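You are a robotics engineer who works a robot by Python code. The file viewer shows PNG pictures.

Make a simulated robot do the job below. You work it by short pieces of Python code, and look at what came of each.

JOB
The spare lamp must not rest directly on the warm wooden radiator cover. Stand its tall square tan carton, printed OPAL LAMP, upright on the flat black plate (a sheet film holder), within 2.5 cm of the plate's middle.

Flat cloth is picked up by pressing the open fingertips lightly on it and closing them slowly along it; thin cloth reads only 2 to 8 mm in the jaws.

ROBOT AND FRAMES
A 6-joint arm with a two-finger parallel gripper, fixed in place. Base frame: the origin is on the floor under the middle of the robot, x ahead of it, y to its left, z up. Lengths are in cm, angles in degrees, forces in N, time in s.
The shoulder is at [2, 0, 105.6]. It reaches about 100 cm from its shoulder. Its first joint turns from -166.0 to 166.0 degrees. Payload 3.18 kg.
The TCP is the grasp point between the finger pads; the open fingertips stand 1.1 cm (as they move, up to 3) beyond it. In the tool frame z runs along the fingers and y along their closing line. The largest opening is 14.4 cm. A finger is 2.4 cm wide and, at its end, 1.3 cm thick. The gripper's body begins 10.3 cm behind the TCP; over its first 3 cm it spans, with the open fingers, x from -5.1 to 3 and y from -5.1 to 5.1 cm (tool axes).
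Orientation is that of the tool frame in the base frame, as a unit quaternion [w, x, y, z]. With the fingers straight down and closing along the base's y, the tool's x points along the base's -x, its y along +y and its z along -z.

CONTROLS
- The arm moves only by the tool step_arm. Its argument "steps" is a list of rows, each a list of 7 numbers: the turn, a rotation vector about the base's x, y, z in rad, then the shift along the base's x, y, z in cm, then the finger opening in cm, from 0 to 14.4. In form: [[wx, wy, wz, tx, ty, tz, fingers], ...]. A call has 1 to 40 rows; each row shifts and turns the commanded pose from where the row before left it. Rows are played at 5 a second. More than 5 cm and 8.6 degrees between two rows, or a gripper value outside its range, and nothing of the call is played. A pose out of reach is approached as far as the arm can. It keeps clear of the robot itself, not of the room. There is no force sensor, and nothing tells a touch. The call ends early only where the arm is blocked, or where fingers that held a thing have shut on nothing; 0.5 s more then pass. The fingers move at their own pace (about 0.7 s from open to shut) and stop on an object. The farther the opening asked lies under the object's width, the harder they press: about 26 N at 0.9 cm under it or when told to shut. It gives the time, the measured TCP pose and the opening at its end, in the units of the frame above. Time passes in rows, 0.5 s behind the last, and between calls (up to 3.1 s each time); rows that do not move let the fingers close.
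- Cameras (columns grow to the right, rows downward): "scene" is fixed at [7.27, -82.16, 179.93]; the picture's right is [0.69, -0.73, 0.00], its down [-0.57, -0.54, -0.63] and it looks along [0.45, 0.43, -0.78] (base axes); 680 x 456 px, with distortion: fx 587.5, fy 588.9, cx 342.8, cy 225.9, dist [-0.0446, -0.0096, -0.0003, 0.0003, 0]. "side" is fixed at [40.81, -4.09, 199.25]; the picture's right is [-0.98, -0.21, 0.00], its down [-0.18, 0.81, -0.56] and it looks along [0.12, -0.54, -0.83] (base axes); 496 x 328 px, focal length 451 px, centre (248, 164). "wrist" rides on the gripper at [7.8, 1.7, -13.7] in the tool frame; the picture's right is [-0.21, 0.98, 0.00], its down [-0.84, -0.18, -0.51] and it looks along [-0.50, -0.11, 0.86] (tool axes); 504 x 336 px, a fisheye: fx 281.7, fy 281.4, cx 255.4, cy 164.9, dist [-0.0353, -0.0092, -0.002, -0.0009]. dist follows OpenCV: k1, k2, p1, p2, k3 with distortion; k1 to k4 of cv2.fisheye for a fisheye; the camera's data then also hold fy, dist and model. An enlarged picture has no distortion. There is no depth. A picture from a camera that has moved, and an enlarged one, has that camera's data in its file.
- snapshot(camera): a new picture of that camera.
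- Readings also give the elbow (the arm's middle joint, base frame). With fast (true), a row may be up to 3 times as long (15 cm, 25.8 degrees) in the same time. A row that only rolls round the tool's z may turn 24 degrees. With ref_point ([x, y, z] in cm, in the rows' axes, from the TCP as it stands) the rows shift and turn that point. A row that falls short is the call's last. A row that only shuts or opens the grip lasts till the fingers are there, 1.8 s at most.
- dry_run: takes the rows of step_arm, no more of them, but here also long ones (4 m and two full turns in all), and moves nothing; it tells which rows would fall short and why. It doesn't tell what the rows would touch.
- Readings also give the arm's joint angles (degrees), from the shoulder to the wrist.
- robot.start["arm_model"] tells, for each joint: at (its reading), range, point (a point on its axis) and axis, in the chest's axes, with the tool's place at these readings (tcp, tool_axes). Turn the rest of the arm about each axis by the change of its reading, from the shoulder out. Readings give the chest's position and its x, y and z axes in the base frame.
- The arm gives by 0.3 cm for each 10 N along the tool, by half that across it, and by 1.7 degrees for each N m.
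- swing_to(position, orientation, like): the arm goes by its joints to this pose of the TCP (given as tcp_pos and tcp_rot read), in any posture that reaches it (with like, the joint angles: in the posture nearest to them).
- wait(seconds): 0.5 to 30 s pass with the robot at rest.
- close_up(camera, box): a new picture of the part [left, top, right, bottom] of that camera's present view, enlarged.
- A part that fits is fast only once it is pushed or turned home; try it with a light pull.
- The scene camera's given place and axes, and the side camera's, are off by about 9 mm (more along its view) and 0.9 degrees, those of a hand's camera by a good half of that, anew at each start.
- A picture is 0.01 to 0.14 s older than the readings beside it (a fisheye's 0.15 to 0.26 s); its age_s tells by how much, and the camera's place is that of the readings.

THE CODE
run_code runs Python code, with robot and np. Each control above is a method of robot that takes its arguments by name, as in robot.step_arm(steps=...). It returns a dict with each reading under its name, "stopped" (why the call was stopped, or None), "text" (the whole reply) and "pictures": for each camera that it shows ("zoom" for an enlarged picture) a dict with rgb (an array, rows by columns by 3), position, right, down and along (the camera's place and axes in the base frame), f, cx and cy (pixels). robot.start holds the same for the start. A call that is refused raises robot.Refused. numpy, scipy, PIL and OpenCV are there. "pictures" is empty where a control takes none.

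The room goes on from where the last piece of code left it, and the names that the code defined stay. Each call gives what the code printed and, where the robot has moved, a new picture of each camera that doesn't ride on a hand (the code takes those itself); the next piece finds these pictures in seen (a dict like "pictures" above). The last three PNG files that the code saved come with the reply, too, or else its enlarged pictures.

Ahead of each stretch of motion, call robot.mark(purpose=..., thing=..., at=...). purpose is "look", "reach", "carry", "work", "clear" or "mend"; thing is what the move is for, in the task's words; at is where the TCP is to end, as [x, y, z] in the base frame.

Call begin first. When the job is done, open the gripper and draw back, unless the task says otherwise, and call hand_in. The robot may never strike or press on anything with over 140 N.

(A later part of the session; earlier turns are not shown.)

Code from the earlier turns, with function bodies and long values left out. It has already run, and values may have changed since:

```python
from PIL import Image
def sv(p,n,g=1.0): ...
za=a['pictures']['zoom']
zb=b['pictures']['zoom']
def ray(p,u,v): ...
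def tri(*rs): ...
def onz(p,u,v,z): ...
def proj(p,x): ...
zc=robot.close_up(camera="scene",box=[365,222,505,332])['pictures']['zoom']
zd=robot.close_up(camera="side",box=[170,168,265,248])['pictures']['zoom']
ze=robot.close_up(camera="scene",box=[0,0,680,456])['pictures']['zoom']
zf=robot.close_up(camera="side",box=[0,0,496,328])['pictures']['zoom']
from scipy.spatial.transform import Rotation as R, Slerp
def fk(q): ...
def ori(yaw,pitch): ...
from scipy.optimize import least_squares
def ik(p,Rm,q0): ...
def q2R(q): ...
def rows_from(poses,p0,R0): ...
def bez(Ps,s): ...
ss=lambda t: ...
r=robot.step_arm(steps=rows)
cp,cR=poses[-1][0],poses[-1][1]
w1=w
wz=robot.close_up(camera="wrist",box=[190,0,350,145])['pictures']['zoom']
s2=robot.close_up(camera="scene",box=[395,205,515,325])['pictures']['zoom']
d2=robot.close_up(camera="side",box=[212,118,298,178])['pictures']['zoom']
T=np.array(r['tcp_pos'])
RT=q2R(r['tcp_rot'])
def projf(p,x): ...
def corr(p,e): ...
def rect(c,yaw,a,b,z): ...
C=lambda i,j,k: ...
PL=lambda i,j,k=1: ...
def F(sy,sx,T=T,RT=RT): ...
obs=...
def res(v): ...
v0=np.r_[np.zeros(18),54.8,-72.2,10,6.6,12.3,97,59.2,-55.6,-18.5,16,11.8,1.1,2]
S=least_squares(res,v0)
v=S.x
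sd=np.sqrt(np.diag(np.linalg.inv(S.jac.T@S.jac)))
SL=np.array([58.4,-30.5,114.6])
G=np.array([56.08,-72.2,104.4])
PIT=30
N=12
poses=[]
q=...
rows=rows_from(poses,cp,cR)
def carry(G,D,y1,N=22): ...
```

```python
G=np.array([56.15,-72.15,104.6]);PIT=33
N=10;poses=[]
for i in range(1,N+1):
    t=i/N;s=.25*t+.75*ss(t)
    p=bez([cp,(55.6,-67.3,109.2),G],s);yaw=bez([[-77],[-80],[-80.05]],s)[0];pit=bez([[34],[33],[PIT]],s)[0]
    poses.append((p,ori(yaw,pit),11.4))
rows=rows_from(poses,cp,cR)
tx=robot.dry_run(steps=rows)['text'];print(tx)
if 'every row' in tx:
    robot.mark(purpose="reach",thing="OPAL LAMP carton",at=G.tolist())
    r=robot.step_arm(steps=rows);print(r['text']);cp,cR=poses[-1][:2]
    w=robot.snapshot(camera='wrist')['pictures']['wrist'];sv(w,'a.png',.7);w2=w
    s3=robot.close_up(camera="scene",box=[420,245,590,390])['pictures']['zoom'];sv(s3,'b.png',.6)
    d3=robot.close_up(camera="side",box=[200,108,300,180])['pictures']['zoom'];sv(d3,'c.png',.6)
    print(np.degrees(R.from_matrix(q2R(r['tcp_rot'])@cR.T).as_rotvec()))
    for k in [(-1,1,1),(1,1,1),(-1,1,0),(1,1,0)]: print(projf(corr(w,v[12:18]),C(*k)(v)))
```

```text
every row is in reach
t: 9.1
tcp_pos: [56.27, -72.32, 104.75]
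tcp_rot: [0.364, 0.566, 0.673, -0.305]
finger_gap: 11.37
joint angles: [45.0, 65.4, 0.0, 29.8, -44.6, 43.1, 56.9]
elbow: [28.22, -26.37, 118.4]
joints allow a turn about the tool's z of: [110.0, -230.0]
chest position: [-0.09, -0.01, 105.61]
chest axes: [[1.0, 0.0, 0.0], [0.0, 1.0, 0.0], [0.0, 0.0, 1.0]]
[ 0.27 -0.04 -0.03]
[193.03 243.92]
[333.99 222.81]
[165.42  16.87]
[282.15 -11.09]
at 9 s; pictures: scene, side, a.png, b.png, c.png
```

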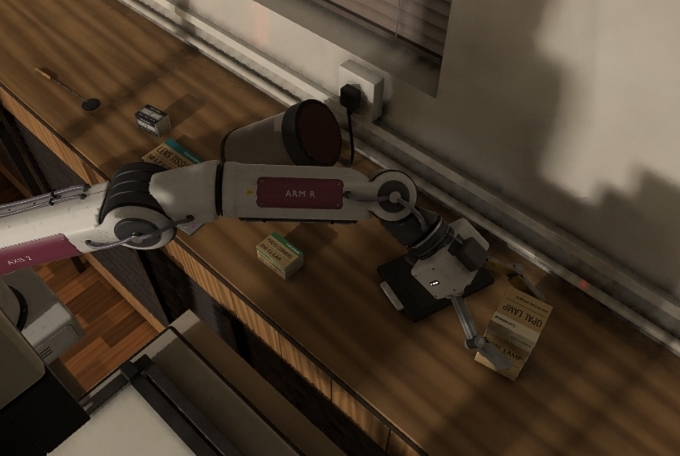

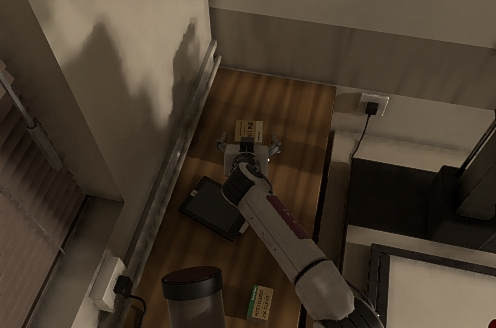

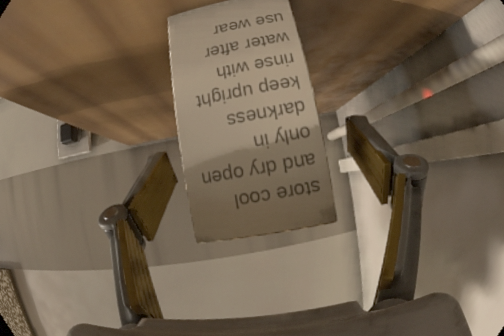

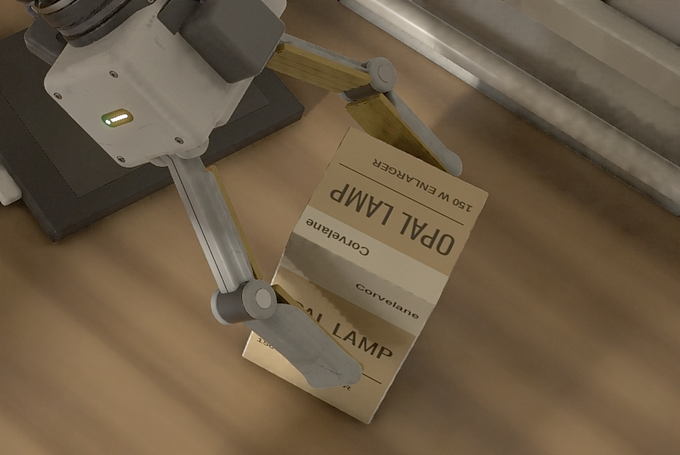

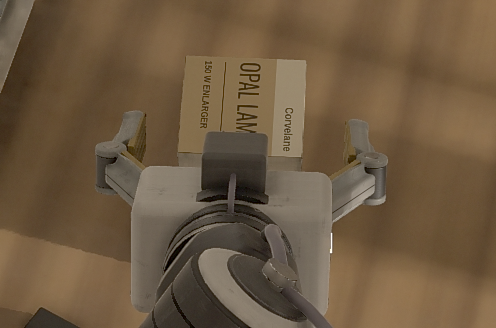

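```python
r=robot.step_arm(steps=[[0,0,0,0,0,0,g] for g in (9.2,7.4,6.0,6.0)]);print(r['text'])
rg=r
w=robot.snapshot(camera='wrist')['pictures']['wrist'];sv(w,'a.png',.7);w3=w
s4=robot.close_up(camera="scene",box=[420,245,590,390])['pictures']['zoom'];sv(s4,'b.png',.6)
```

```text
t: 10.8
tcp_pos: [56.11, -72.19, 104.75]
tcp_rot: [0.363, 0.566, 0.674, -0.305]
finger_gap: 6.67
joint angles: [44.9, 65.4, 0.0, 29.7, -44.7, 43.2, 57.0]
elbow: [28.37, -26.19, 118.3]
joints allow a turn about the tool's z of: [110.0, -230.0]
chest position: [-0.09, -0.01, 105.61]
chest axes: [[1.0, 0.0, 0.0], [0.0, 1.0, 0.0], [0.0, 0.0, 1.0]]
at 11 s; pictures: scene, side, a.png, b.png
```

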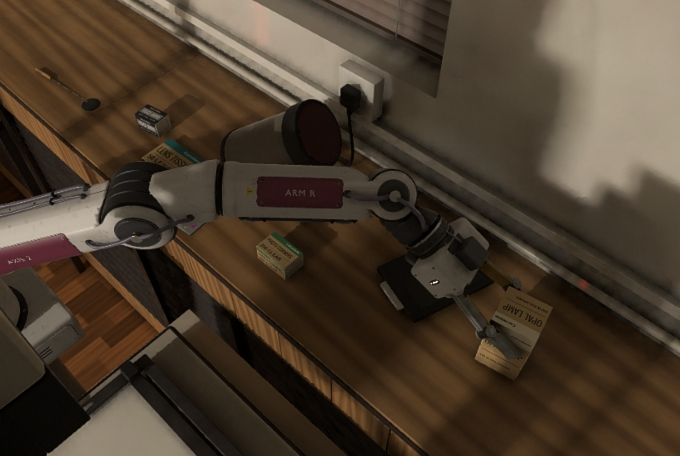

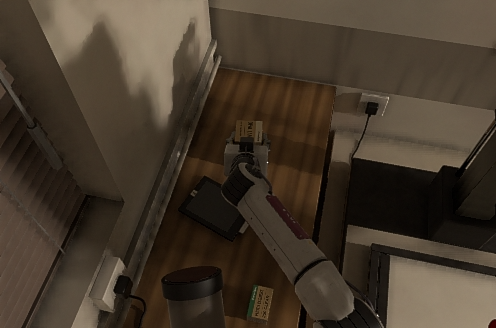

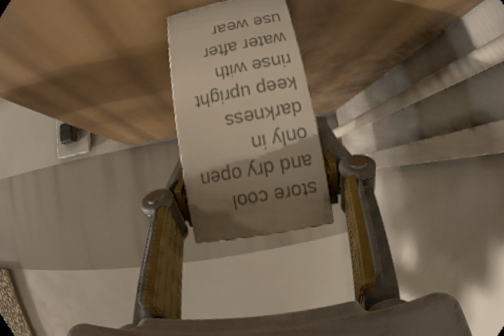

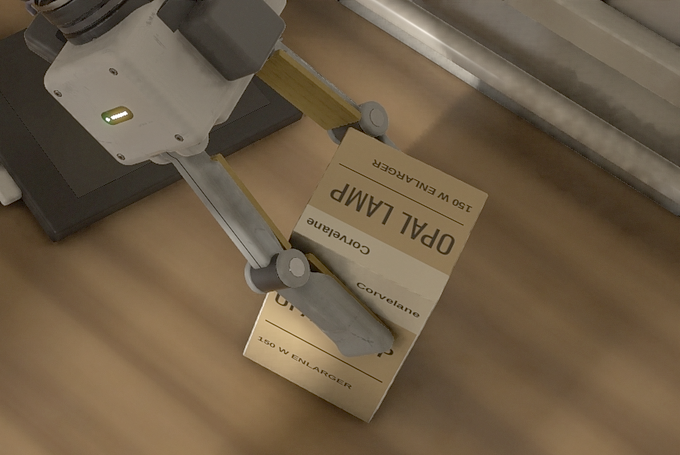

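```python
D=np.array([60.2,-55.5,107.1]);Y1=-51
poses=[];N=20;q=np.array(r['joint angles'])
for i in range(1,N+1):
    t=i/N;s=.25*t+.75*ss(t)
    p=bez([G,G+[0,0.5,7],D+[0,0,5.5],D],s);yaw=bez([[-80.05],[-80.05],[Y1],[Y1]],s)[0]
    poses.append((p,ori(yaw,PIT),6.0))
    q,c=ik(p,ori(yaw,PIT),q);W=fk(q)[2][5];print(p,q,W,round(np.linalg.norm(W-[57.9,-31.3,115.3]),1))
rows=rows_from(poses,cp,cR)
tx=robot.dry_run(steps=rows)['text'];print(tx)
if 'every row' in tx:
    robot.mark(purpose="carry",thing="OPAL LAMP carton",at=[60.2,-55.5,105.8])
    r=robot.step_arm(steps=rows);print(r['text']);cp,cR=poses[-1][:2]
    w=robot.snapshot(camera='wrist')['pictures']['wrist'];sv(w,'a.png',.7);w4=w
    s5=robot.close_up(camera="scene",box=[350,185,530,335])['pictures']['zoom'];sv(s5,'b.png',.55)
    d5=robot.close_up(camera="side",box=[165,165,275,250])['pictures']['zoom'];sv(d5,'c.png',.55)
    print(np.degrees(R.from_matrix(q2R(r['tcp_rot'])@cR.T).as_rotvec()))
```

```text
[ 56.15 -72.11 104.97] [ 44.86  64.66   0.    31.03 -45.54  42.59  57.87] [ 52.28 -50.13 119.45] 20.1
[ 56.17 -71.98 105.53] [ 44.81  64.23  -0.    30.99 -45.11  42.84  57.27] [ 52.24 -50.02 120.01] 20.1
[ 56.23 -71.72 106.22] [ 44.73  63.28  -0.    31.82 -44.81  42.72  56.82] [ 52.15 -49.78 120.7 ] 20.1
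[ 56.33 -71.26 106.99] [ 44.59  61.64  -0.    33.91 -44.75  41.97  56.66] [ 51.97 -49.37 121.47] 20.0
[ 56.5  -70.55 107.79] [ 44.4   59.37  -0.    37.26 -44.93  40.52  56.77] [ 51.69 -48.76 122.27] 19.8
[ 56.72 -69.58 108.56] [ 44.14  56.63  -0.    41.55 -45.27  38.45  56.98] [ 51.29 -47.94 123.04] 19.5
[ 57.02 -68.36 109.25] [ 43.82  53.65   0.    46.41 -45.68  35.88  57.13] [ 50.79 -46.93 123.74] 19.1
[ 57.37 -66.92 109.83] [ 43.46  50.61   0.    51.46 -46.06  32.96  57.1 ] [ 50.21 -45.78 124.32] 18.7
[ 57.76 -65.32 110.27] [ 43.06  47.7   -0.    56.43 -46.37  29.84  56.82] [ 49.57 -44.56 124.75] 18.3
[ 58.17 -63.64 110.54] [ 42.66  45.04  -0.    61.11 -46.59  26.65  56.31] [ 48.92 -43.33 125.02] 17.9
[ 58.59 -61.96 110.63] [ 42.26  42.72   0.    65.36 -46.75  23.54  55.65] [ 48.3  -42.17 125.11] 17.5
[ 58.98 -60.39 110.55] [ 41.89  40.81  -0.    69.08 -46.92  20.61  54.97] [ 47.73 -41.12 125.03] 17.2
[ 59.33 -58.98 110.3 ] [ 41.56  39.34  -0.    72.25 -47.26  17.96  54.52] [ 47.25 -40.22 124.78] 16.8
[ 59.63 -57.8  109.92] [ 41.29  38.29   0.    74.86 -47.98  15.65  54.53] [ 46.86 -39.5  124.4 ] 16.5
[ 59.85 -56.88 109.44] [ 41.08  37.64  -0.    76.93 -49.29  13.73  55.29] [ 46.57 -38.95 123.92] 16.2
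[ 60.02 -56.23 108.89] [ 40.94  37.31  -0.    78.5  -51.32  12.23  56.92] [ 46.37 -38.58 123.38] 15.8
[ 60.12 -55.82 108.34] [ 40.84  37.25  -0.    79.62 -53.98  11.13  59.35] [ 46.25 -38.34 122.82] 15.6
[ 60.18 -55.6  107.82] [ 40.79  37.35  -0.    80.37 -56.93  10.39  62.19] [ 46.18 -38.22 122.3 ] 15.3
[ 60.2  -55.52 107.39] [ 40.77  37.52  -0.    80.83 -59.64   9.96  64.88] [ 46.16 -38.17 121.87] 15.1
[ 60.2 -55.5 107.1] [ 40.77  37.67  -0.    81.07 -61.57   9.75  66.83] [ 46.15 -38.17 121.58] 15.0
every row is in reach
t: 15.3
tcp_pos: [60.12, -55.55, 107.3]
tcp_rot: [0.432, 0.379, 0.793, -0.203]
finger_gap: 6.67
joint angles: [41.0, 37.4, 0.0, 81.3, -60.9, 9.4, 66.3]
elbow: [22.24, -17.95, 134.42]
joints allow a turn about the tool's z of: [110.0, -240.0]
chest position: [-0.1, -0.0, 105.61]
chest axes: [[1.0, 0.0, 0.0001], [0.0, 1.0, -0.0001], [-0.0001, 0.0001, 1.0]]
[ 0.19 -0.25  0.08]
at 15 s; pictures: scene, side, a.png, b.png, c.png
```

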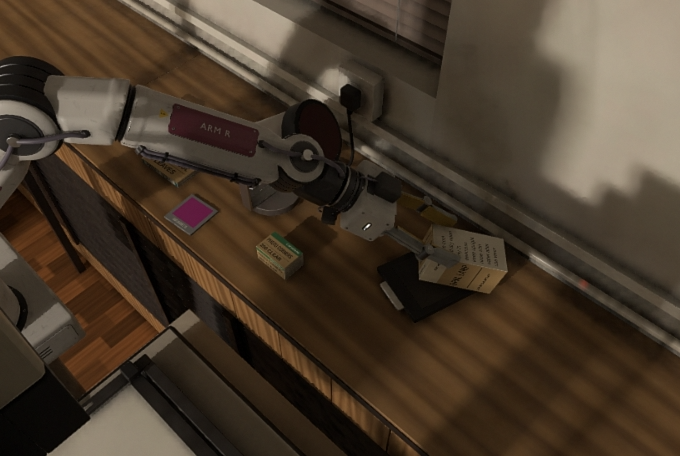

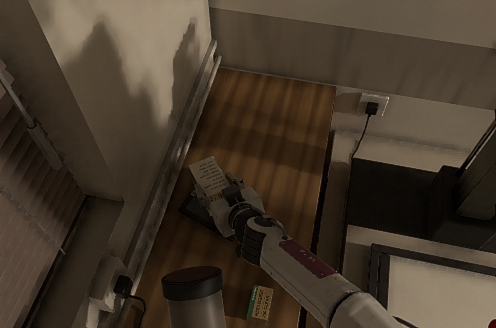

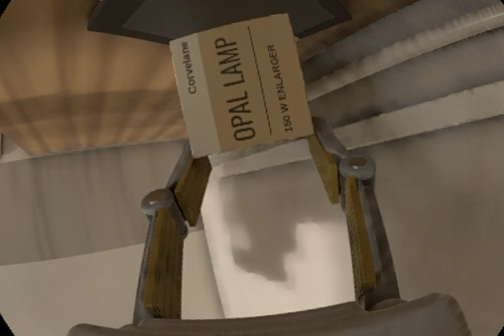

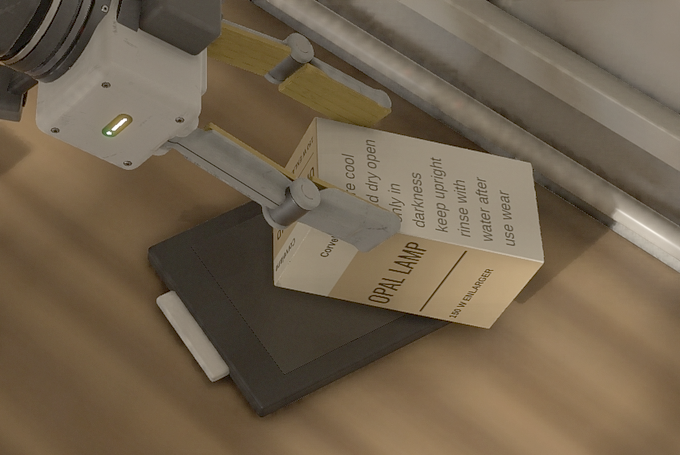

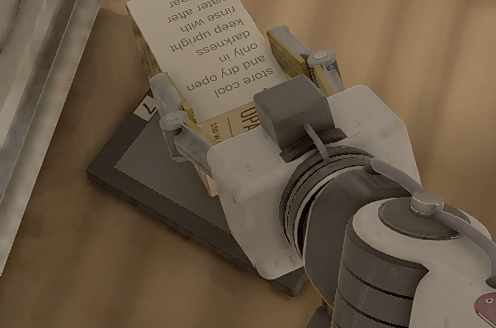

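```python
s6=robot.close_up(camera="scene",box=[400,205,520,305])['pictures']['zoom'];sv(s6,'b.png',.55)
d6=robot.close_up(camera="side",box=[172,145,256,220])['pictures']['zoom'];sv(d6,'c.png',.55)
w6=robot.close_up(camera="wrist",box=[140,0,340,170])['pictures']['zoom'];sv(w6,'a.png',.7)
```

```text
at 15 s; pictures: b.png, c.png, a.png
```

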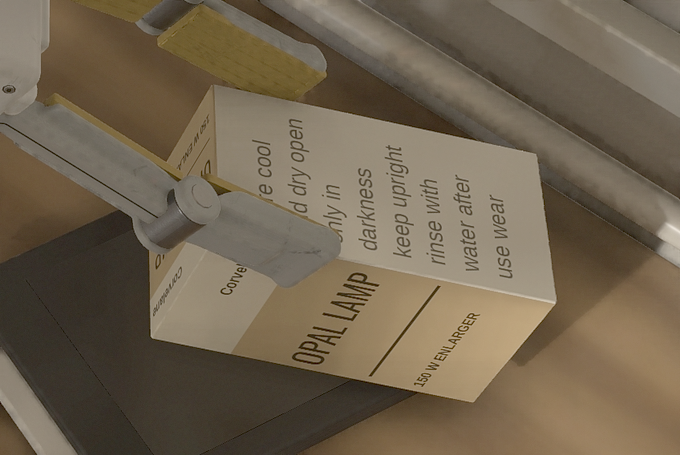

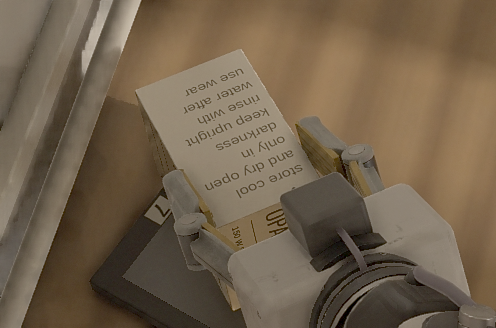

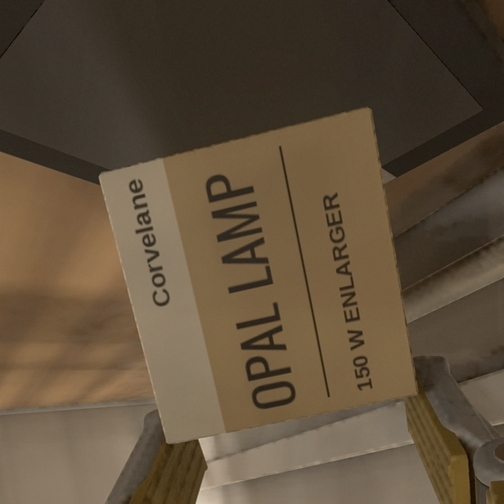

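```python
def fitbox(ob,c0,R0,dims=(6.7,6.7,12.4),free=False):
    def f(u):
        Rm=R.from_rotvec(u[3:6]).as_matrix()@R0;d=np.array(dims)+u[6:]
        return np.r_[np.concatenate([projf(corr(p,v[6*c:6*c+6]),u[:3]+Rm@(np.array(k)*d/2))-uv for p,c,k,uv in ob]),u[6:]*(3 if free else 300)]
    S=least_squares(f,np.r_[c0,0,0,0,0,0,0]);return S.x[:3],R.from_rotvec(S.x[3:6]).as_matrix()@R0,S.fun.round(1),np.array(dims)+S.x[6:]
ob=[(s6,0,(1,-1,1),(213,85)),(s6,0,(1,-1,-1),(537,154)),(s6,0,(-1,-1,-1),(556,302)),(s6,0,(-1,1,-1),(473,402)),(s6,0,(-1,1,1),(151,337)),
(d6,1,(1,-1,-1),(135,91)),(d6,1,(-1,-1,-1),(241,49)),
(w6,2,(-1,1,1),(100,173)),(w6,2,(1,1,1),(371,107)),(w6,2,(1,-1,1),(416,394)),(w6,2,(-1,-1,1),(167,444))]
R0=(R.from_euler('z',39,degrees=True)*R.from_euler('x',-90,degrees=True)).as_matrix()
for fr in (True,False):
    bc,bR,e,d=fitbox(ob,[62,-59,100],R0,free=fr);print(bc,d);print(bR.round(3).tolist());print(e);print('yaw',np.degrees(np.arctan2(-bR[1,2],-bR[0,2])))
for k in [(-1,-1),(-1,1)]: print(projf(corr(s5,v[:6]),PL(*k)(v)))
for uv in [(220,68),(140,300)]: print('back edge',onz(corr(zf,v[6:12]),*uv,95.76))
print(r['text'])
```

```text
[ 62.41 -58.68 101.71] [ 6.55  6.71 12.41]
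[[0.774, -0.15, -0.615], [0.633, 0.184, 0.752], [0.001, -0.971, 0.237]]
[-0.8 -0.  -0.5 -0.1  0.6  1.   0.1 -0.4  0.1  1.2  1.3 -0.2 -0.2  0.5
  0.7  0.6 -0.5 -0.4  1.2  1.2  0.3 -0.8 -0.5  0.   0. ]
yaw -50.736721990808164
[ 62.44 -58.69 101.69] [ 6.7  6.7 12.4]
[[0.773, -0.15, -0.617], [0.635, 0.186, 0.75], [0.002, -0.971, 0.239]]
[-0.1 -1.2 -0.8 -1.9  1.3  2.8  0.5  1.   1.2  3.2 -0.3  0.6  0.3  0.2
 -1.7  1.7  2.5 -0.6  3.6  0.5 -2.3 -0.8 -1.1  0.  -0.1]
yaw -50.54956647327384
[261.81 408.85]
[148.24 248.69]
back edge [  72.87 -104.36   95.76]
back edge [ 71.48 -29.13  95.76]
t: 15.3
tcp_pos: [60.12, -55.55, 107.3]
tcp_rot: [0.432, 0.379, 0.793, -0.203]
finger_gap: 6.67
joint angles: [41.0, 37.4, 0.0, 81.3, -60.9, 9.4, 66.3]
elbow: [22.24, -17.95, 134.42]
joints allow a turn about the tool's z of: [110.0, -240.0]
chest position: [-0.1, -0.0, 105.61]
chest axes: [[1.0, 0.0, 0.0001], [0.0, 1.0, -0.0001], [-0.0001, 0.0001, 1.0]]
at 15 s; pictures: none, as the robot has not moved
```

```python
T=np.array(r['tcp_pos']);RT=q2R(r['tcp_rot'])
def ontool(p,c,uv,x,T,RT):
    o,d=ray(corr(p,v[6*c:6*c+6]),*uv);o=RT.T@(o-T);d=RT.T@d;return o+d*(x-o[0])/d[0]
for n,uv,x in [('tip up',(326,76),-1.2),('pad rear low',(158,43),1.2),('pad rear up',(200,8),-1.2),('link pad low',(135,22),1.0)]: print(n,ontool(s6,0,uv,x,T,RT))
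for k in [(1,-1,1),(-1,-1,1),(1,1,-1),(-1,1,-1)]: x=bc+bR@(np.array(k)*d/2);print(k,x,RT.T@(x-T))
Image.fromarray(np.hstack([ (255*(s['rgb'][70:390,200:500]/255)**.6).astype(np.uint8) for s in (s3,s4)])).resize((1500,800),Image.LANCZOS).save('b.png')
w7=robot.close_up(camera="wrist",box=[120,90,410,336])['pictures']['zoom'];sv(w7,'a.png',.6)
Image.fromarray(np.hstack([ (255*(s['rgb'][:,120:420]/255)**.6).astype(np.uint8) for s in (w2,w3)])).resize((1500,840),Image.LANCZOS).save('c.png')
```

```text
tip up [-1.2   3.23  2.28]
pad rear low [ 1.2   3.45 -3.34]
pad rear up [-1.2   3.39 -3.44]
link pad low [ 1.    3.66 -4.53]
(1, -1, 1) [ 61.7  -52.54 106.43] [ 1.47  3.12 -0.64]
(-1, -1, 1) [ 56.53 -56.79 106.41] [ 1.43 -3.57 -0.62]
(1, 1, -1) [ 68.35 -60.59  96.96] [ 3.73  3.15 13.27]
(-1, 1, -1) [ 63.17 -64.84  96.94] [ 3.69 -3.54 13.29]
at 15 s; pictures: b.png, a.png, c.png
```

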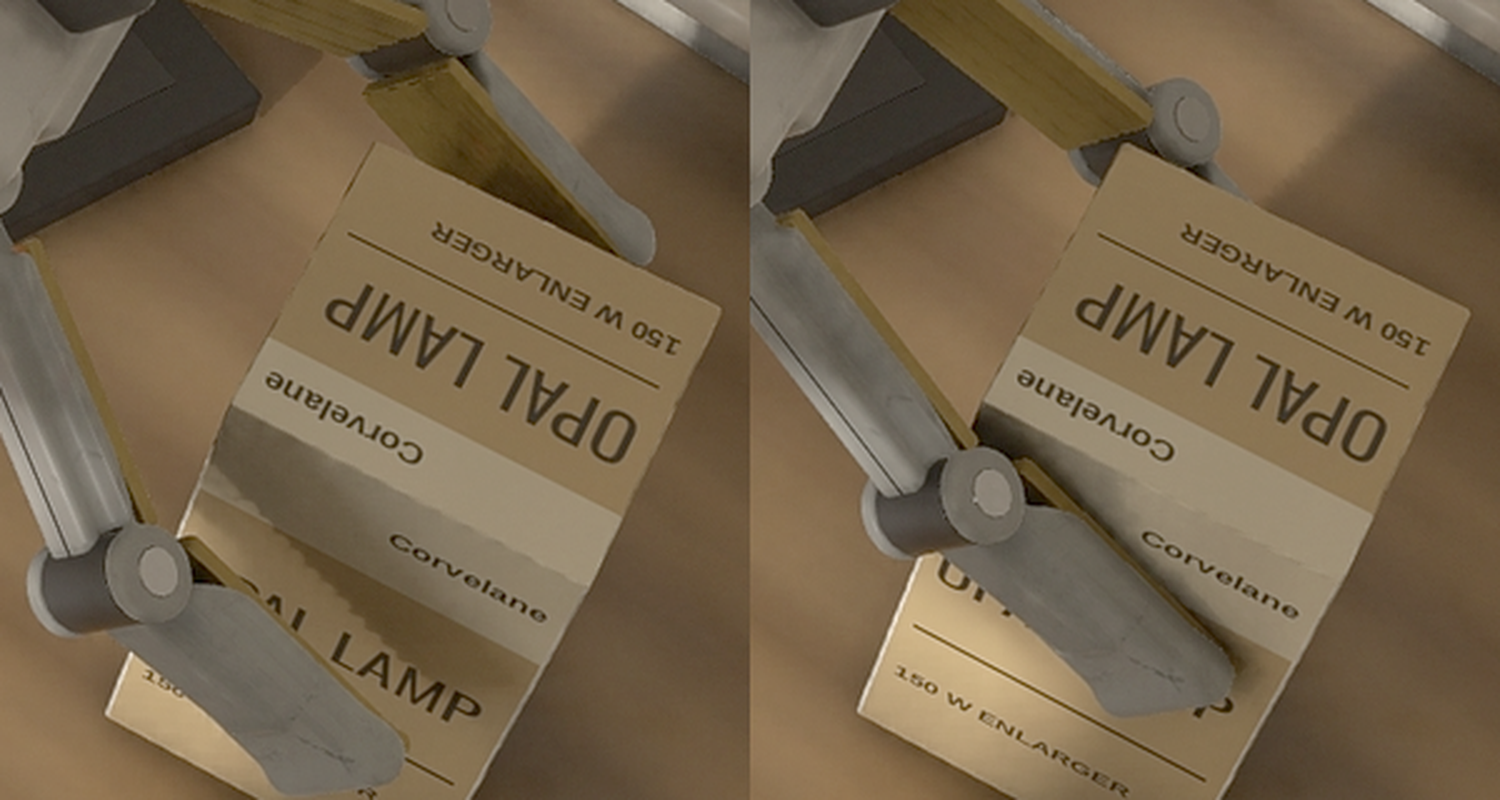

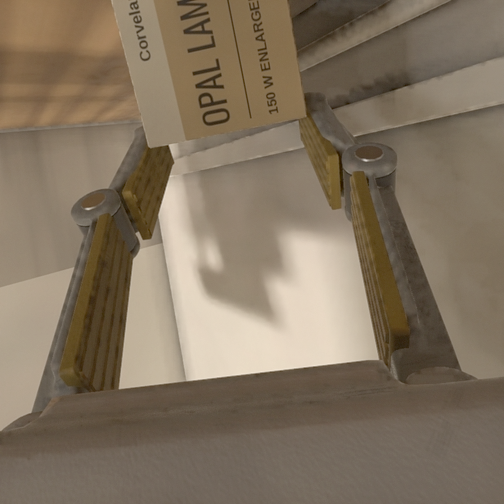

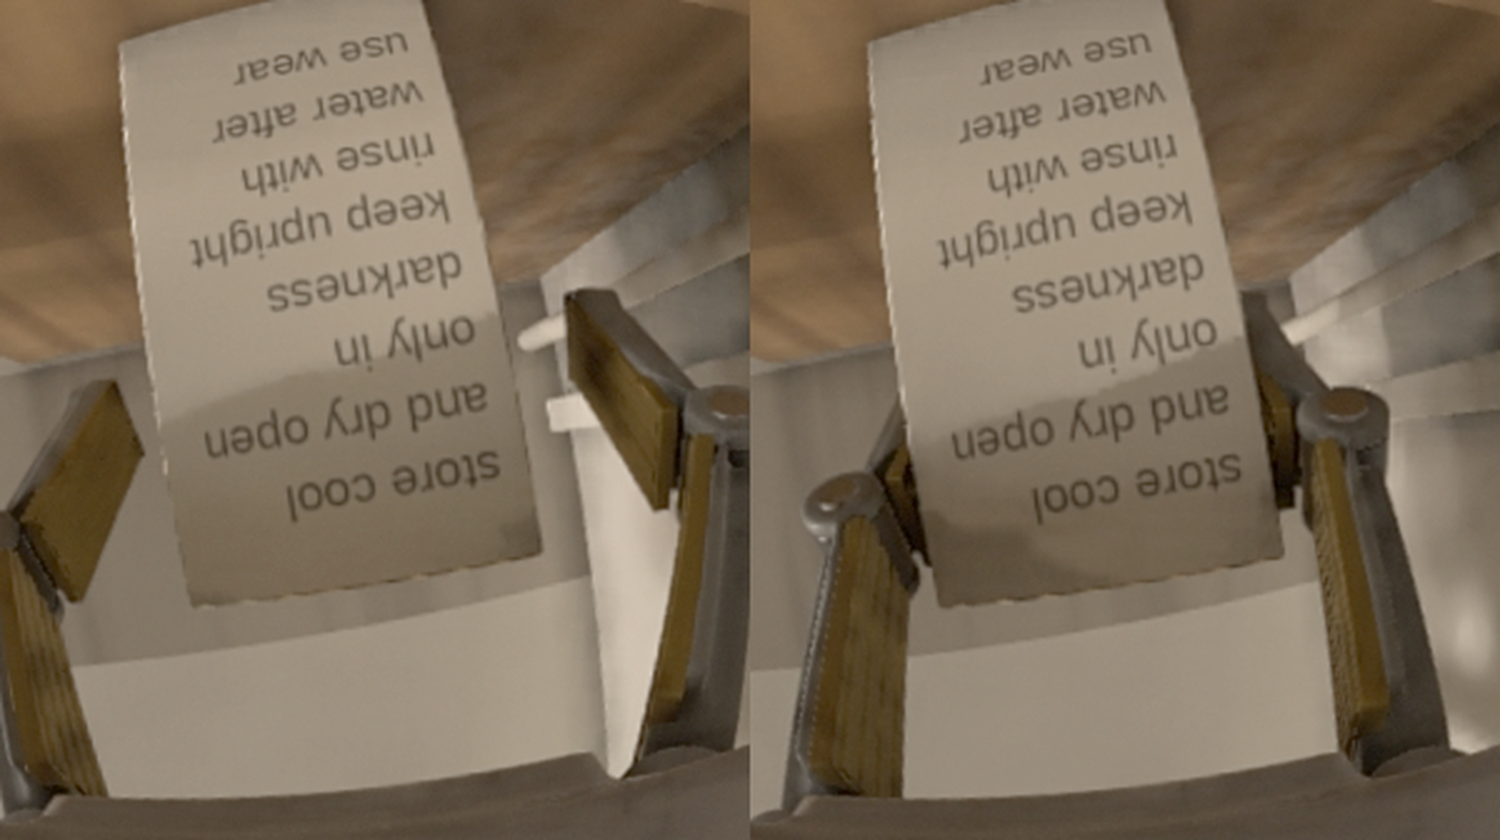

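```python
fw=np.array([np.cos(np.radians(Y1)),np.sin(np.radians(Y1)),0]);up=np.array([0,0,1.])
poses=[];N=5;c0=np.array([-7.83,8.09])
for i in range(1,N+1):
    t=i/N;a=np.radians(14.8)*(.5*t+.5*ss(t))
    c=np.array([[np.cos(a),-np.sin(a)],[np.sin(a),np.cos(a)]])@c0-c0
    poses.append((cp+fw*c[0]+up*c[1],cR,6.0))
poses.append((poses[-1][0],cR,10.0))
rows=rows_from(poses,cp,cR)
tx=robot.dry_run(steps=rows)['text'];print(tx)
if 'every row' in tx:
    robot.mark(purpose="mend",thing="OPAL LAMP carton",at=poses[-1][0].tolist())
    r=robot.step_arm(steps=rows);print(r['text']);cp,cR=poses[-1][:2]
    s7=robot.close_up(camera="scene",box=[385,205,515,315])['pictures']['zoom'];sv(s7,'b.png',.55)
    d7=robot.close_up(camera="side",box=[172,145,256,220])['pictures']['zoom'];sv(d7,'c.png',.55)
    w7=robot.close_up(camera="wrist",box=[140,0,340,170])['pictures']['zoom'];sv(w7,'a.png',.7)
```

```text
every row is in reach
t: 17.2
tcp_pos: [59.3, -54.21, 104.86]
tcp_rot: [0.432, 0.381, 0.791, -0.206]
finger_gap: 10.0
joint angles: [40.5, 36.6, 0.0, 87.1, -92.4, 8.9, 98.4]
elbow: [22.09, -17.57, 134.86]
joints allow a turn about the tool's z of: [80.0, -270.0]
chest position: [-0.09, -0.01, 105.61]
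chest axes: [[1.0, 0.0, 0.0], [0.0, 1.0, 0.0], [0.0, 0.0, 1.0]]
at 17 s; pictures: scene, side, b.png, c.png, a.png
```

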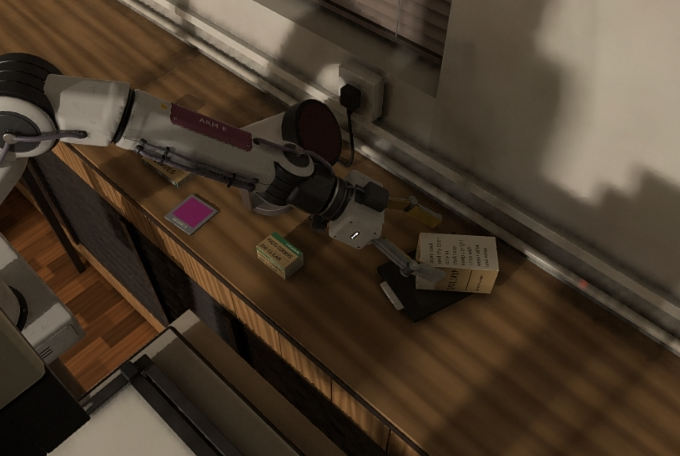

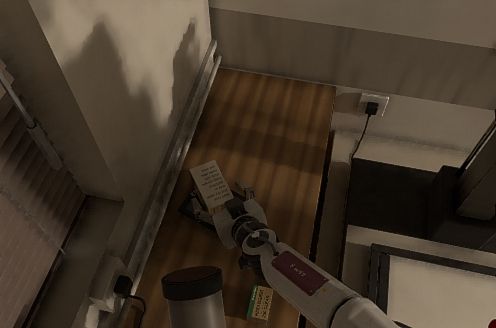

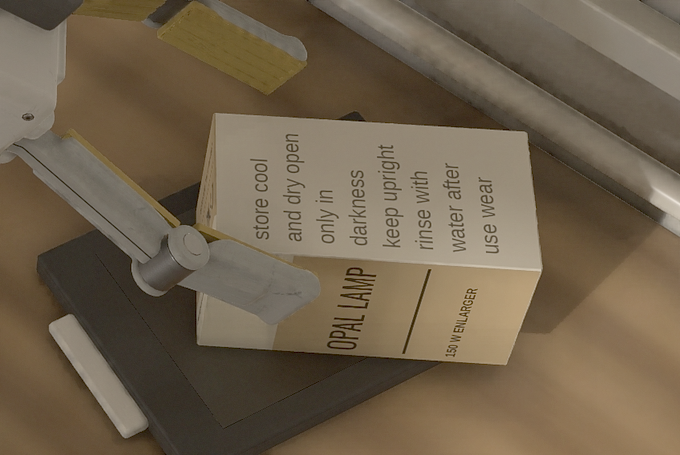

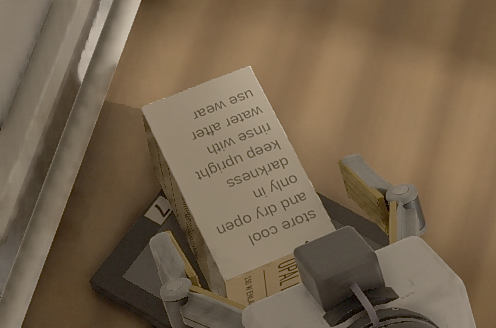

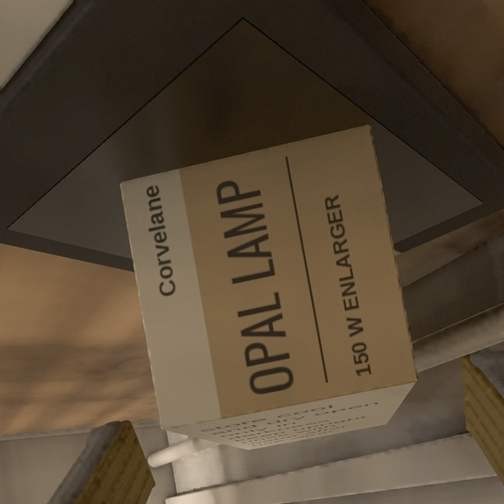

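```python
ob=[(s7,0,(1,-1,1),(215,113)),(s7,0,(1,-1,-1),(527,132)),(s7,0,(-1,-1,-1),(542,270)),(s7,0,(-1,1,-1),(507,365)),(s7,0,(-1,1,1),(197,344)),
(d7,1,(1,-1,-1),(142,107)),(d7,1,(-1,-1,-1),(250,66)),(d7,1,(1,-1,1),(224,280)),
(w7,2,(-1,1,1),(120,183)),(w7,2,(1,1,1),(370,125)),(w7,2,(1,-1,1),(416,381)),(w7,2,(-1,-1,1),(161,427)),(w7,2,(1,-1,-1),(386,424))]
bc,bR,e,d=fitbox(ob,[62,-58,100],R0,free=True);print(bc,d);print(bR.round(3).tolist());print(e)
Y2=np.degrees(np.arctan2(-bR[1,2],-bR[0,2]));print(Y2)
RG=ori(Y2,45);G2=bc-1.0*RG[:,2];print(G2)
poses=[];N=8;q=np.array(r['joint angles'])
for i in range(1,N+1):
    t=i/N;s=.25*t+.75*ss(t)
    p=bez([cp,(cp+G2)/2+[0,0,1],G2],s);Rm=ori(Y1+(Y2-Y1)*s,33+12*s);poses.append((p,Rm,10.0))
    q,c=ik(p,Rm,q);W=fk(q)[2][5];print(p,q,W,round(np.linalg.norm(W-[57.9,-31.3,115.3]),1))
rows=rows_from(poses,cp,cR)
def standup(G2,RG,Dn,g=0.0):
    o=[];N=24
    H=G2[2]+8.5
    for i in range(1,N+1):
        t=i/N
        z=G2[2]+(H-G2[2])*ss(min(1,t/.36))+(Dn[2]-H)*ss(np.clip((t-.72)/.28,0,1))
        sx=ss(np.clip((t-.1)/.6,0,1));p=G2+(Dn-G2)*sx;p[2]=z
        u=np.clip((t-.17)/.75,0,1);a=-np.pi*ss(u)
        o.append((p,RG@R.from_rotvec([0,0,a]).as_matrix(),g))
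    return o
Dn=np.array([60.37,-55.74,103.1+1.8])-1.0*RG[:,2]
print(robot.dry_run(steps=rows_from(poses+standup(G2,RG,Dn),cp,cR))['text'])
```

```text
[ 62.   -58.04 100.48] [ 6.65  6.61 12.36]
[[0.782, -0.001, -0.624], [0.624, 0.007, 0.782], [0.004, -1.0, 0.006]]
[ 0.9 -0.6  0.3  1.   0.2  0.9 -0.6 -1.   1.4 -1.6  1.9 -0.8  1.2 -1.1
  3.9 -0.4  0.4 -0.3 -0.3 -0.7  1.1 -1.2 -0.5  1.2  3.  -0.4 -0.2 -0.3
 -0.1]
-51.419725041873754
[ 61.56 -57.49 101.19]
[ 59.22 -54.31 104.72] [ 40.54  37.15   0.    85.93 -82.64   8.78  88.43] [ 45.3  -37.12 119.5 ] 14.5
[ 59.51 -54.71 104.47] [ 40.69  38.11  -0.    83.58 -65.38   9.33  71.11] [ 45.84 -37.79 119.78] 14.4
[ 59.89 -55.22 104.07] [ 40.89  39.5   -0.    80.43 -47.76  11.06  53.43] [ 46.55 -38.67 120.06] 14.4
[ 60.31 -55.79 103.51] [ 41.12  41.24   0.    76.77 -34.75  13.82  40.36] [ 47.35 -39.68 120.24] 14.3
[ 60.73 -56.37 102.84] [ 41.33  43.18   0.    72.94 -26.42  17.03  31.98] [ 48.17 -40.71 120.29] 14.4
[ 61.11 -56.88 102.14] [ 41.53  45.11  -0.    69.32 -21.32  20.11  26.84] [ 48.92 -41.65 120.22] 14.6
[ 61.4  -57.27 101.54] [ 41.67  46.72   0.    66.4  -18.37  22.57  23.86] [ 49.5  -42.38 120.09] 14.7
[ 61.56 -57.49 101.19] [ 41.75  47.65  -0.    64.75 -17.01  23.95  22.48] [ 49.82 -42.78 119.99] 14.8
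every row is in reach
at 17 s; pictures: scene, side
```

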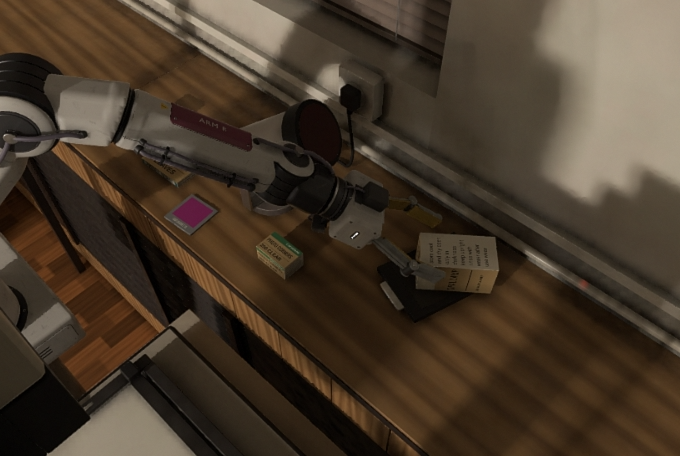

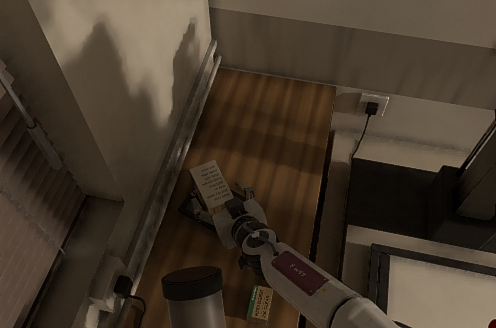

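```python
G2=bc-1.1*RG[:,2]-[0,0,.1]
poses=[];N=8
for i in range(1,N+1):
    t=i/N;s=.25*t+.75*ss(t)
    poses.append((bez([cp,(cp+G2)/2+[0,0,1],G2],s),ori(Y1+(Y2-Y1)*s,33+12*s),10.0))
poses+= [(G2,RG,0.0)]*2
rows=rows_from(poses,cp,cR)
for k in (-1,-2): rows[k][:6]=[0]*6
robot.mark(purpose="mend",thing="OPAL LAMP carton",at=G2.tolist())
r=robot.step_arm(steps=rows);print(r['text']);cp,cR=poses[-1][:2];rg2=r
s8=robot.close_up(camera="scene",box=[385,205,515,315])['pictures']['zoom'];sv(s8,'b.png',.55)
w8=robot.snapshot(camera="wrist")['pictures']['wrist'];sv(w8,'a.png',.7)
```

```text
t: 20.4
tcp_pos: [61.39, -57.4, 101.23]
tcp_rot: [0.344, 0.402, 0.832, -0.164]
finger_gap: 6.41
joint angles: [42.0, 47.4, 0.0, 65.0, -16.2, 24.1, 21.8]
elbow: [25.67, -21.14, 129.47]
joints allow a turn about the tool's z of: [150.0, -190.0]
chest position: [-0.09, -0.01, 105.61]
chest axes: [[1.0, 0.0, 0.0], [0.0, 1.0, 0.0], [0.0, 0.0, 1.0]]
at 20 s; pictures: scene, side, b.png, a.png
```

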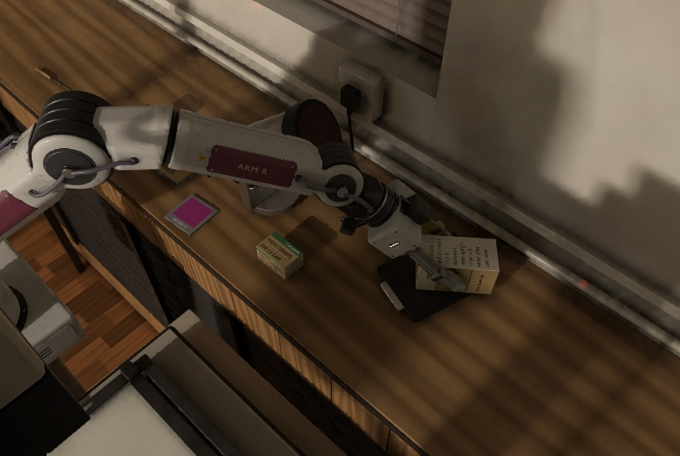

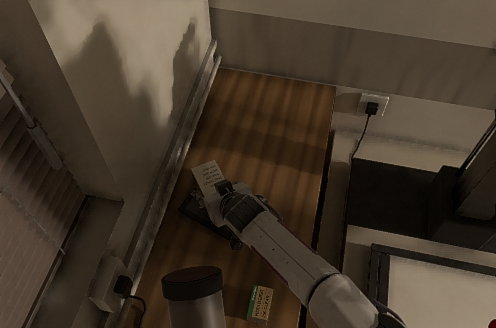

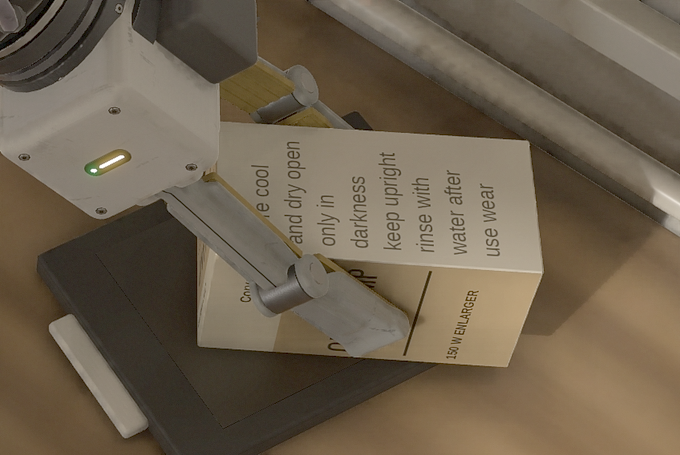

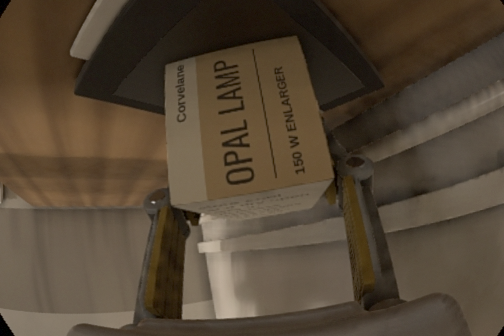

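```python
w9=robot.close_up(camera="wrist",box=[150,25,350,225])['pictures']['zoom'];sv(w9,'a.png',.7)
d9=robot.close_up(camera="side",box=[172,145,256,220])['pictures']['zoom'];sv(d9,'c.png',.55)
```

```text
at 20 s; pictures: a.png, c.png
```

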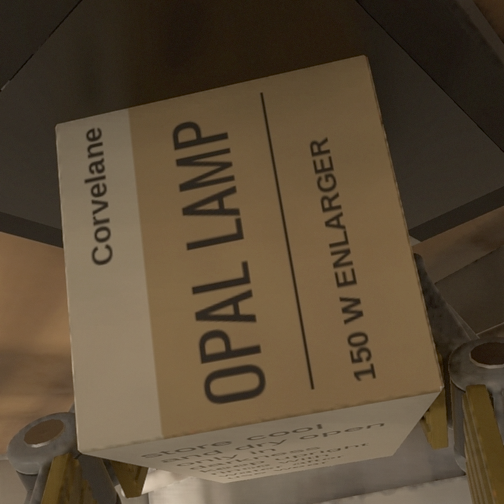

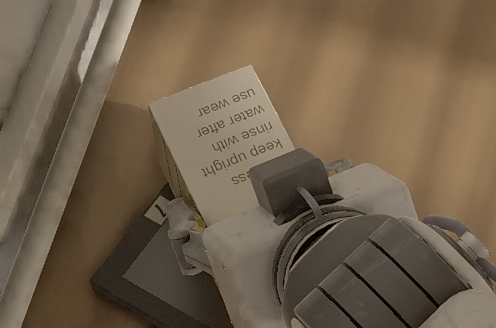

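```python
ob=[(s8,0,(1,-1,-1),(528,141)),(s8,0,(-1,-1,-1),(543,273)),(s8,0,(-1,1,-1),(509,367)),(s8,0,(-1,1,1),(198,346)),
(d9,1,(1,-1,-1),(149,104)),(d9,1,(-1,-1,-1),(251,65)),
(w9,2,(-1,1,1),(55,125)),(w9,2,(1,1,1),(367,54)),(w9,2,(1,-1,1),(443,388)),(w9,2,(-1,-1,1),(78,451)),(w9,2,(1,-1,-1),(393,456))]
bc2,bR2,e,d=fitbox(ob,[62,-58,100],R0,free=True);print(bc2,d);print(bR2.round(3).tolist());print(e)
Dn=np.array([60.37,-55.74,103.4+1.6])-1.1*RG[:,2]
H=np.array([*Dn[:2],G2[2]+7.5])
poses=[];N=9
for i in range(1,N+1):
    t=i/N;s=.15*t+.85*ss(t);poses.append((bez([G2,G2+[0,0,4],H],s),RG,0.0))
rows=rows_from(poses,cp,cR)
robot.mark(purpose="mend",thing="OPAL LAMP carton",at=H.tolist())
r=robot.step_arm(steps=rows);print(r['text']);cp,cR=poses[-1][:2]
s10=robot.close_up(camera="scene",box=[375,195,525,325])['pictures']['zoom'];sv(s10,'b.png',.55)
w10=robot.close_up(camera="wrist",box=[150,25,350,225])['pictures']['zoom'];sv(w10,'a.png',.7)
```

```text
[ 61.94 -58.22 100.46] [ 6.37  6.69 12.25]
[[0.789, -0.004, -0.614], [0.614, 0.004, 0.789], [-0.001, -1.0, 0.006]]
[ 2.2 -0.9 -0.2 -1.  -2.3 -0.2  3.3 -3.6  0.1 -1.2  1.3 -0.9 -0.5 -0.9
 -1.   0.1  0.4 -0.3 -1.3 -0.1  0.5 -1.5 -1.  -0.  -0.5]
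t: 22.6
tcp_pos: [59.83, -55.35, 108.78]
tcp_rot: [0.344, 0.402, 0.832, -0.164]
finger_gap: 6.41
joint angles: [41.4, 39.6, 0.0, 66.7, -14.0, 30.0, 19.5]
elbow: [23.0, -18.54, 133.16]
joints allow a turn about the tool's z of: [150.0, -190.0]
chest position: [-0.09, -0.01, 105.61]
chest axes: [[1.0, 0.0, 0.0], [0.0, 1.0, 0.0], [0.0, 0.0, 1.0]]
at 23 s; pictures: scene, side, b.png, a.png
```

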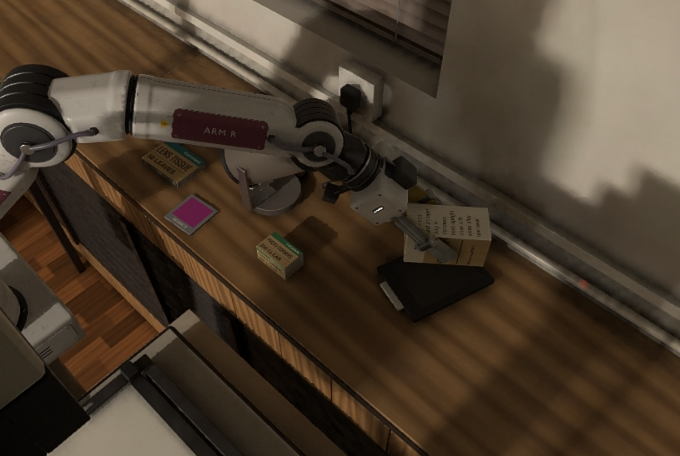

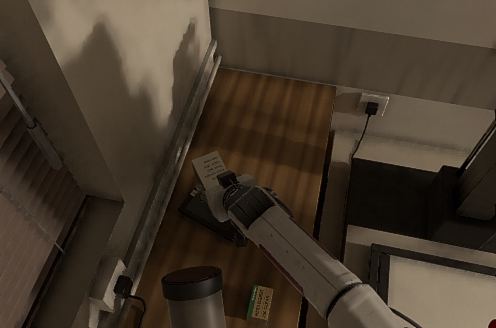

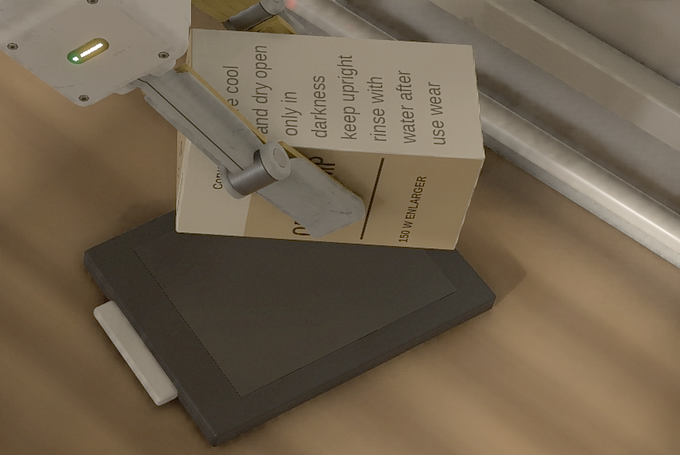

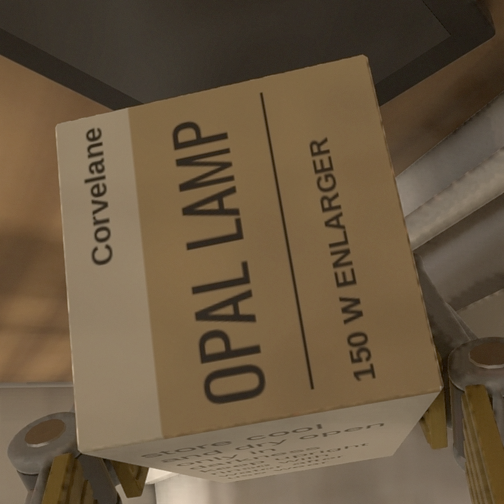

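```python
poses=[];N=14
for i in range(1,N+1):
    t=i/N;poses.append((H,RG@R.from_rotvec([0,0,-np.pi*(.2*t+.8*ss(t))]).as_matrix(),0.0))
RU=poses[-1][1];Dn=np.array([H[0],H[1],105.1])
for i in range(1,6): poses.append((H+(Dn-H)*(.4*i/5+.6*ss(i/5)),RU,0.0))
rows=rows_from(poses,cp,cR)
tx=robot.dry_run(steps=rows)['text'];print(tx)
if 'every row' in tx:
    robot.mark(purpose="mend",thing="OPAL LAMP carton",at=Dn.tolist())
    r=robot.step_arm(steps=rows);print(r['text']);cp,cR=poses[-1][:2]
    s11=robot.close_up(camera="scene",box=[370,190,520,325])['pictures']['zoom'];sv(s11,'b.png',.55)
    w11=robot.close_up(camera="wrist",box=[150,25,350,225])['pictures']['zoom'];sv(w11,'a.png',.7)
    d11=robot.close_up(camera="side",box=[165,155,275,250])['pictures']['zoom'];sv(d11,'c.png',.55)
    print(np.degrees(R.from_matrix(q2R(r['tcp_rot'])@cR.T).as_rotvec()))
```

```text
every row is in reach
t: 26.7
tcp_pos: [59.67, -55.25, 105.18]
tcp_rot: [0.166, 0.833, -0.4, 0.345]
finger_gap: 6.41
joint angles: [41.5, 40.7, 0.0, 71.1, -16.9, 24.6, -157.5]
elbow: [23.5, -19.05, 133.11]
joints allow a turn about the tool's z of: [330.0, -10.0]
chest position: [-0.09, -0.01, 105.61]
chest axes: [[1.0, 0.0, 0.0], [0.0, 1.0, 0.0], [0.0, 0.0, 1.0]]
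[-0.03  0.02  0.11]
at 27 s; pictures: scene, side, b.png, a.png, c.png
```

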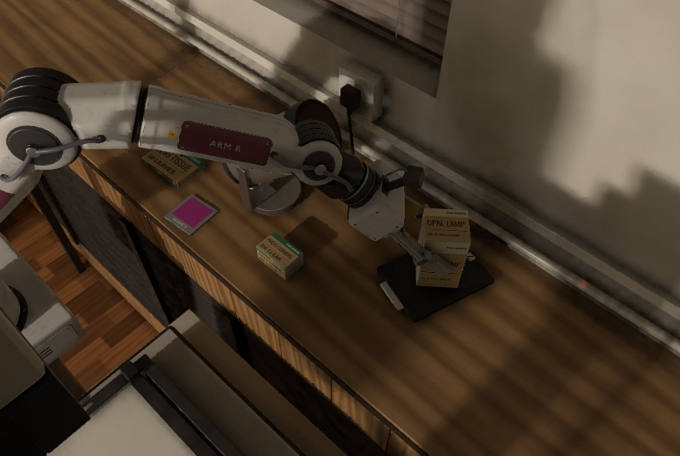

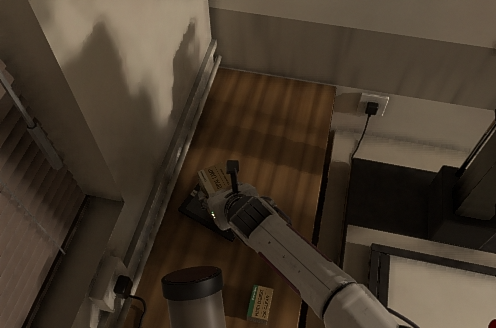

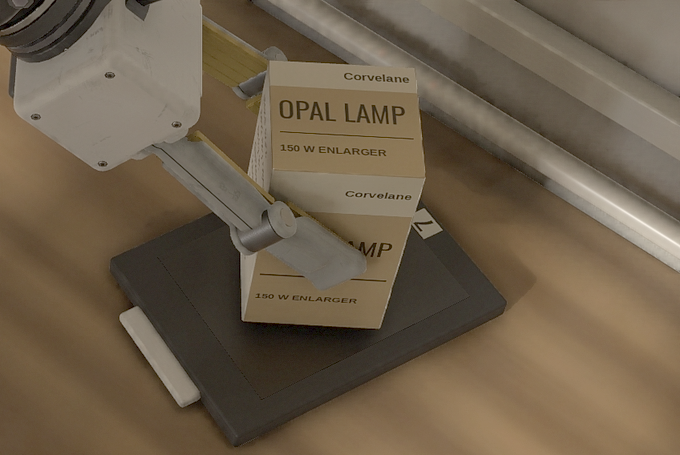

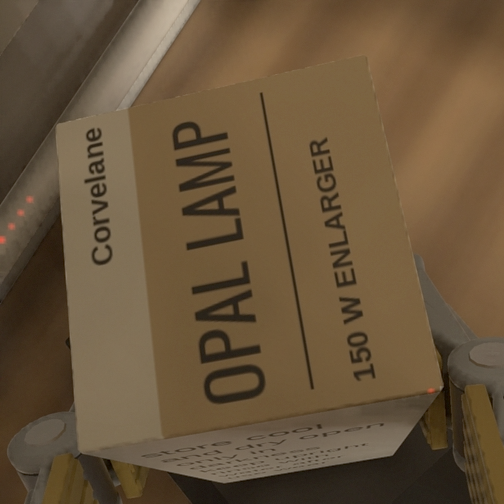

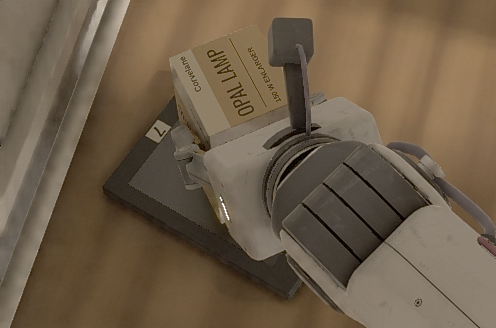

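```python
ob=[(s11,0,(-1,-1,1),(270,61)),(s11,0,(-1,1,1),(416,68)),(s11,0,(1,1,1),(425,177)),(s11,0,(1,-1,1),(273,170)),(s11,0,(1,-1,-1),(242,320)),(s11,0,(1,1,-1),(380,329)),
(d11,1,(-1,1,1),(169,57)),(d11,1,(1,1,1),(256,24)),(d11,1,(-1,-1,1),(208,138)),
(w11,2,(-1,1,1),(55,125)),(w11,2,(1,1,1),(366,54)),(w11,2,(1,-1,1),(443,388)),(w11,2,(-1,-1,1),(78,451)),(w11,2,(1,-1,-1),(393,456))]
RU0=R.from_euler('z',Y2-90,degrees=True).as_matrix()
for o,fr in((ob,True),(ob[:9],False)):
    bc3,bR3,e,d=fitbox(o,[60,-56,104],RU0,dims=(6.37,6.66,12.35),free=fr);print(bc3,d,'bottom',bc3[2]-d[2]/2);print(bR3.round(3).tolist());print(e)
print(tri(ray(corr(zc,v[:6]),405,70),ray(corr(zd,v[6:12]),117,166)),tri(ray(corr(zc,v[:6]),286,357),ray(corr(zd,v[6:12]),371,143),ray(corr(w7,v[12:18]),6,231)),tri(ray(corr(zc,v[:6]),160,185),ray(corr(zd,v[6:12]),288,262),ray(corr(w7,v[12:18]),243,18)))
```

```text
[ 60.33 -55.86 104.05] [ 6.42  6.77 12.65] bottom 97.72397501412507
[[-0.777, 0.63, -0.007], [-0.63, -0.777, -0.011], [-0.012, -0.004, 1.0]]
[ 1.3 -4.1  1.9 -2.8  2.1 -0.9  0.9 -2.9  1.9  0.4  1.4 -0.1 -2.5  1.1
 -1.8 -0.  -1.6 -0.6  2.1  0.4  0.6  2.3  1.4  0.3  1.5  0.4  0.   0.9
  0.1  0.3  0.9]
[ 60.14 -55.91 104.18] [ 6.37  6.66 12.35] bottom 98.00743644712706
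[[-0.777, 0.63, -0.001], [-0.63, -0.777, -0.008], [-0.006, -0.006, 1.0]]
[ 1.  -1.1 -0.8  0.3 -0.6  0.9  0.7 -1.1  1.8  0.3 -0.6 -0.2  0.6  2.
  0.5  0.7  0.8 -1.2  0.   0.3  0. ]
(array([ 68.1 , -53.28,  96.96]), [np.float64(0.02), np.float64(0.02)]) (array([ 53.15, -58.41,  97.17]), [np.float64(0.05), np.float64(0.1), np.float64(0.08)]) (array([ 56.21, -49.44,  97.08]), [np.float64(0.08), np.float64(0.05), np.float64(0.09)])
at 27 s; pictures: none, as the robot has not moved
```

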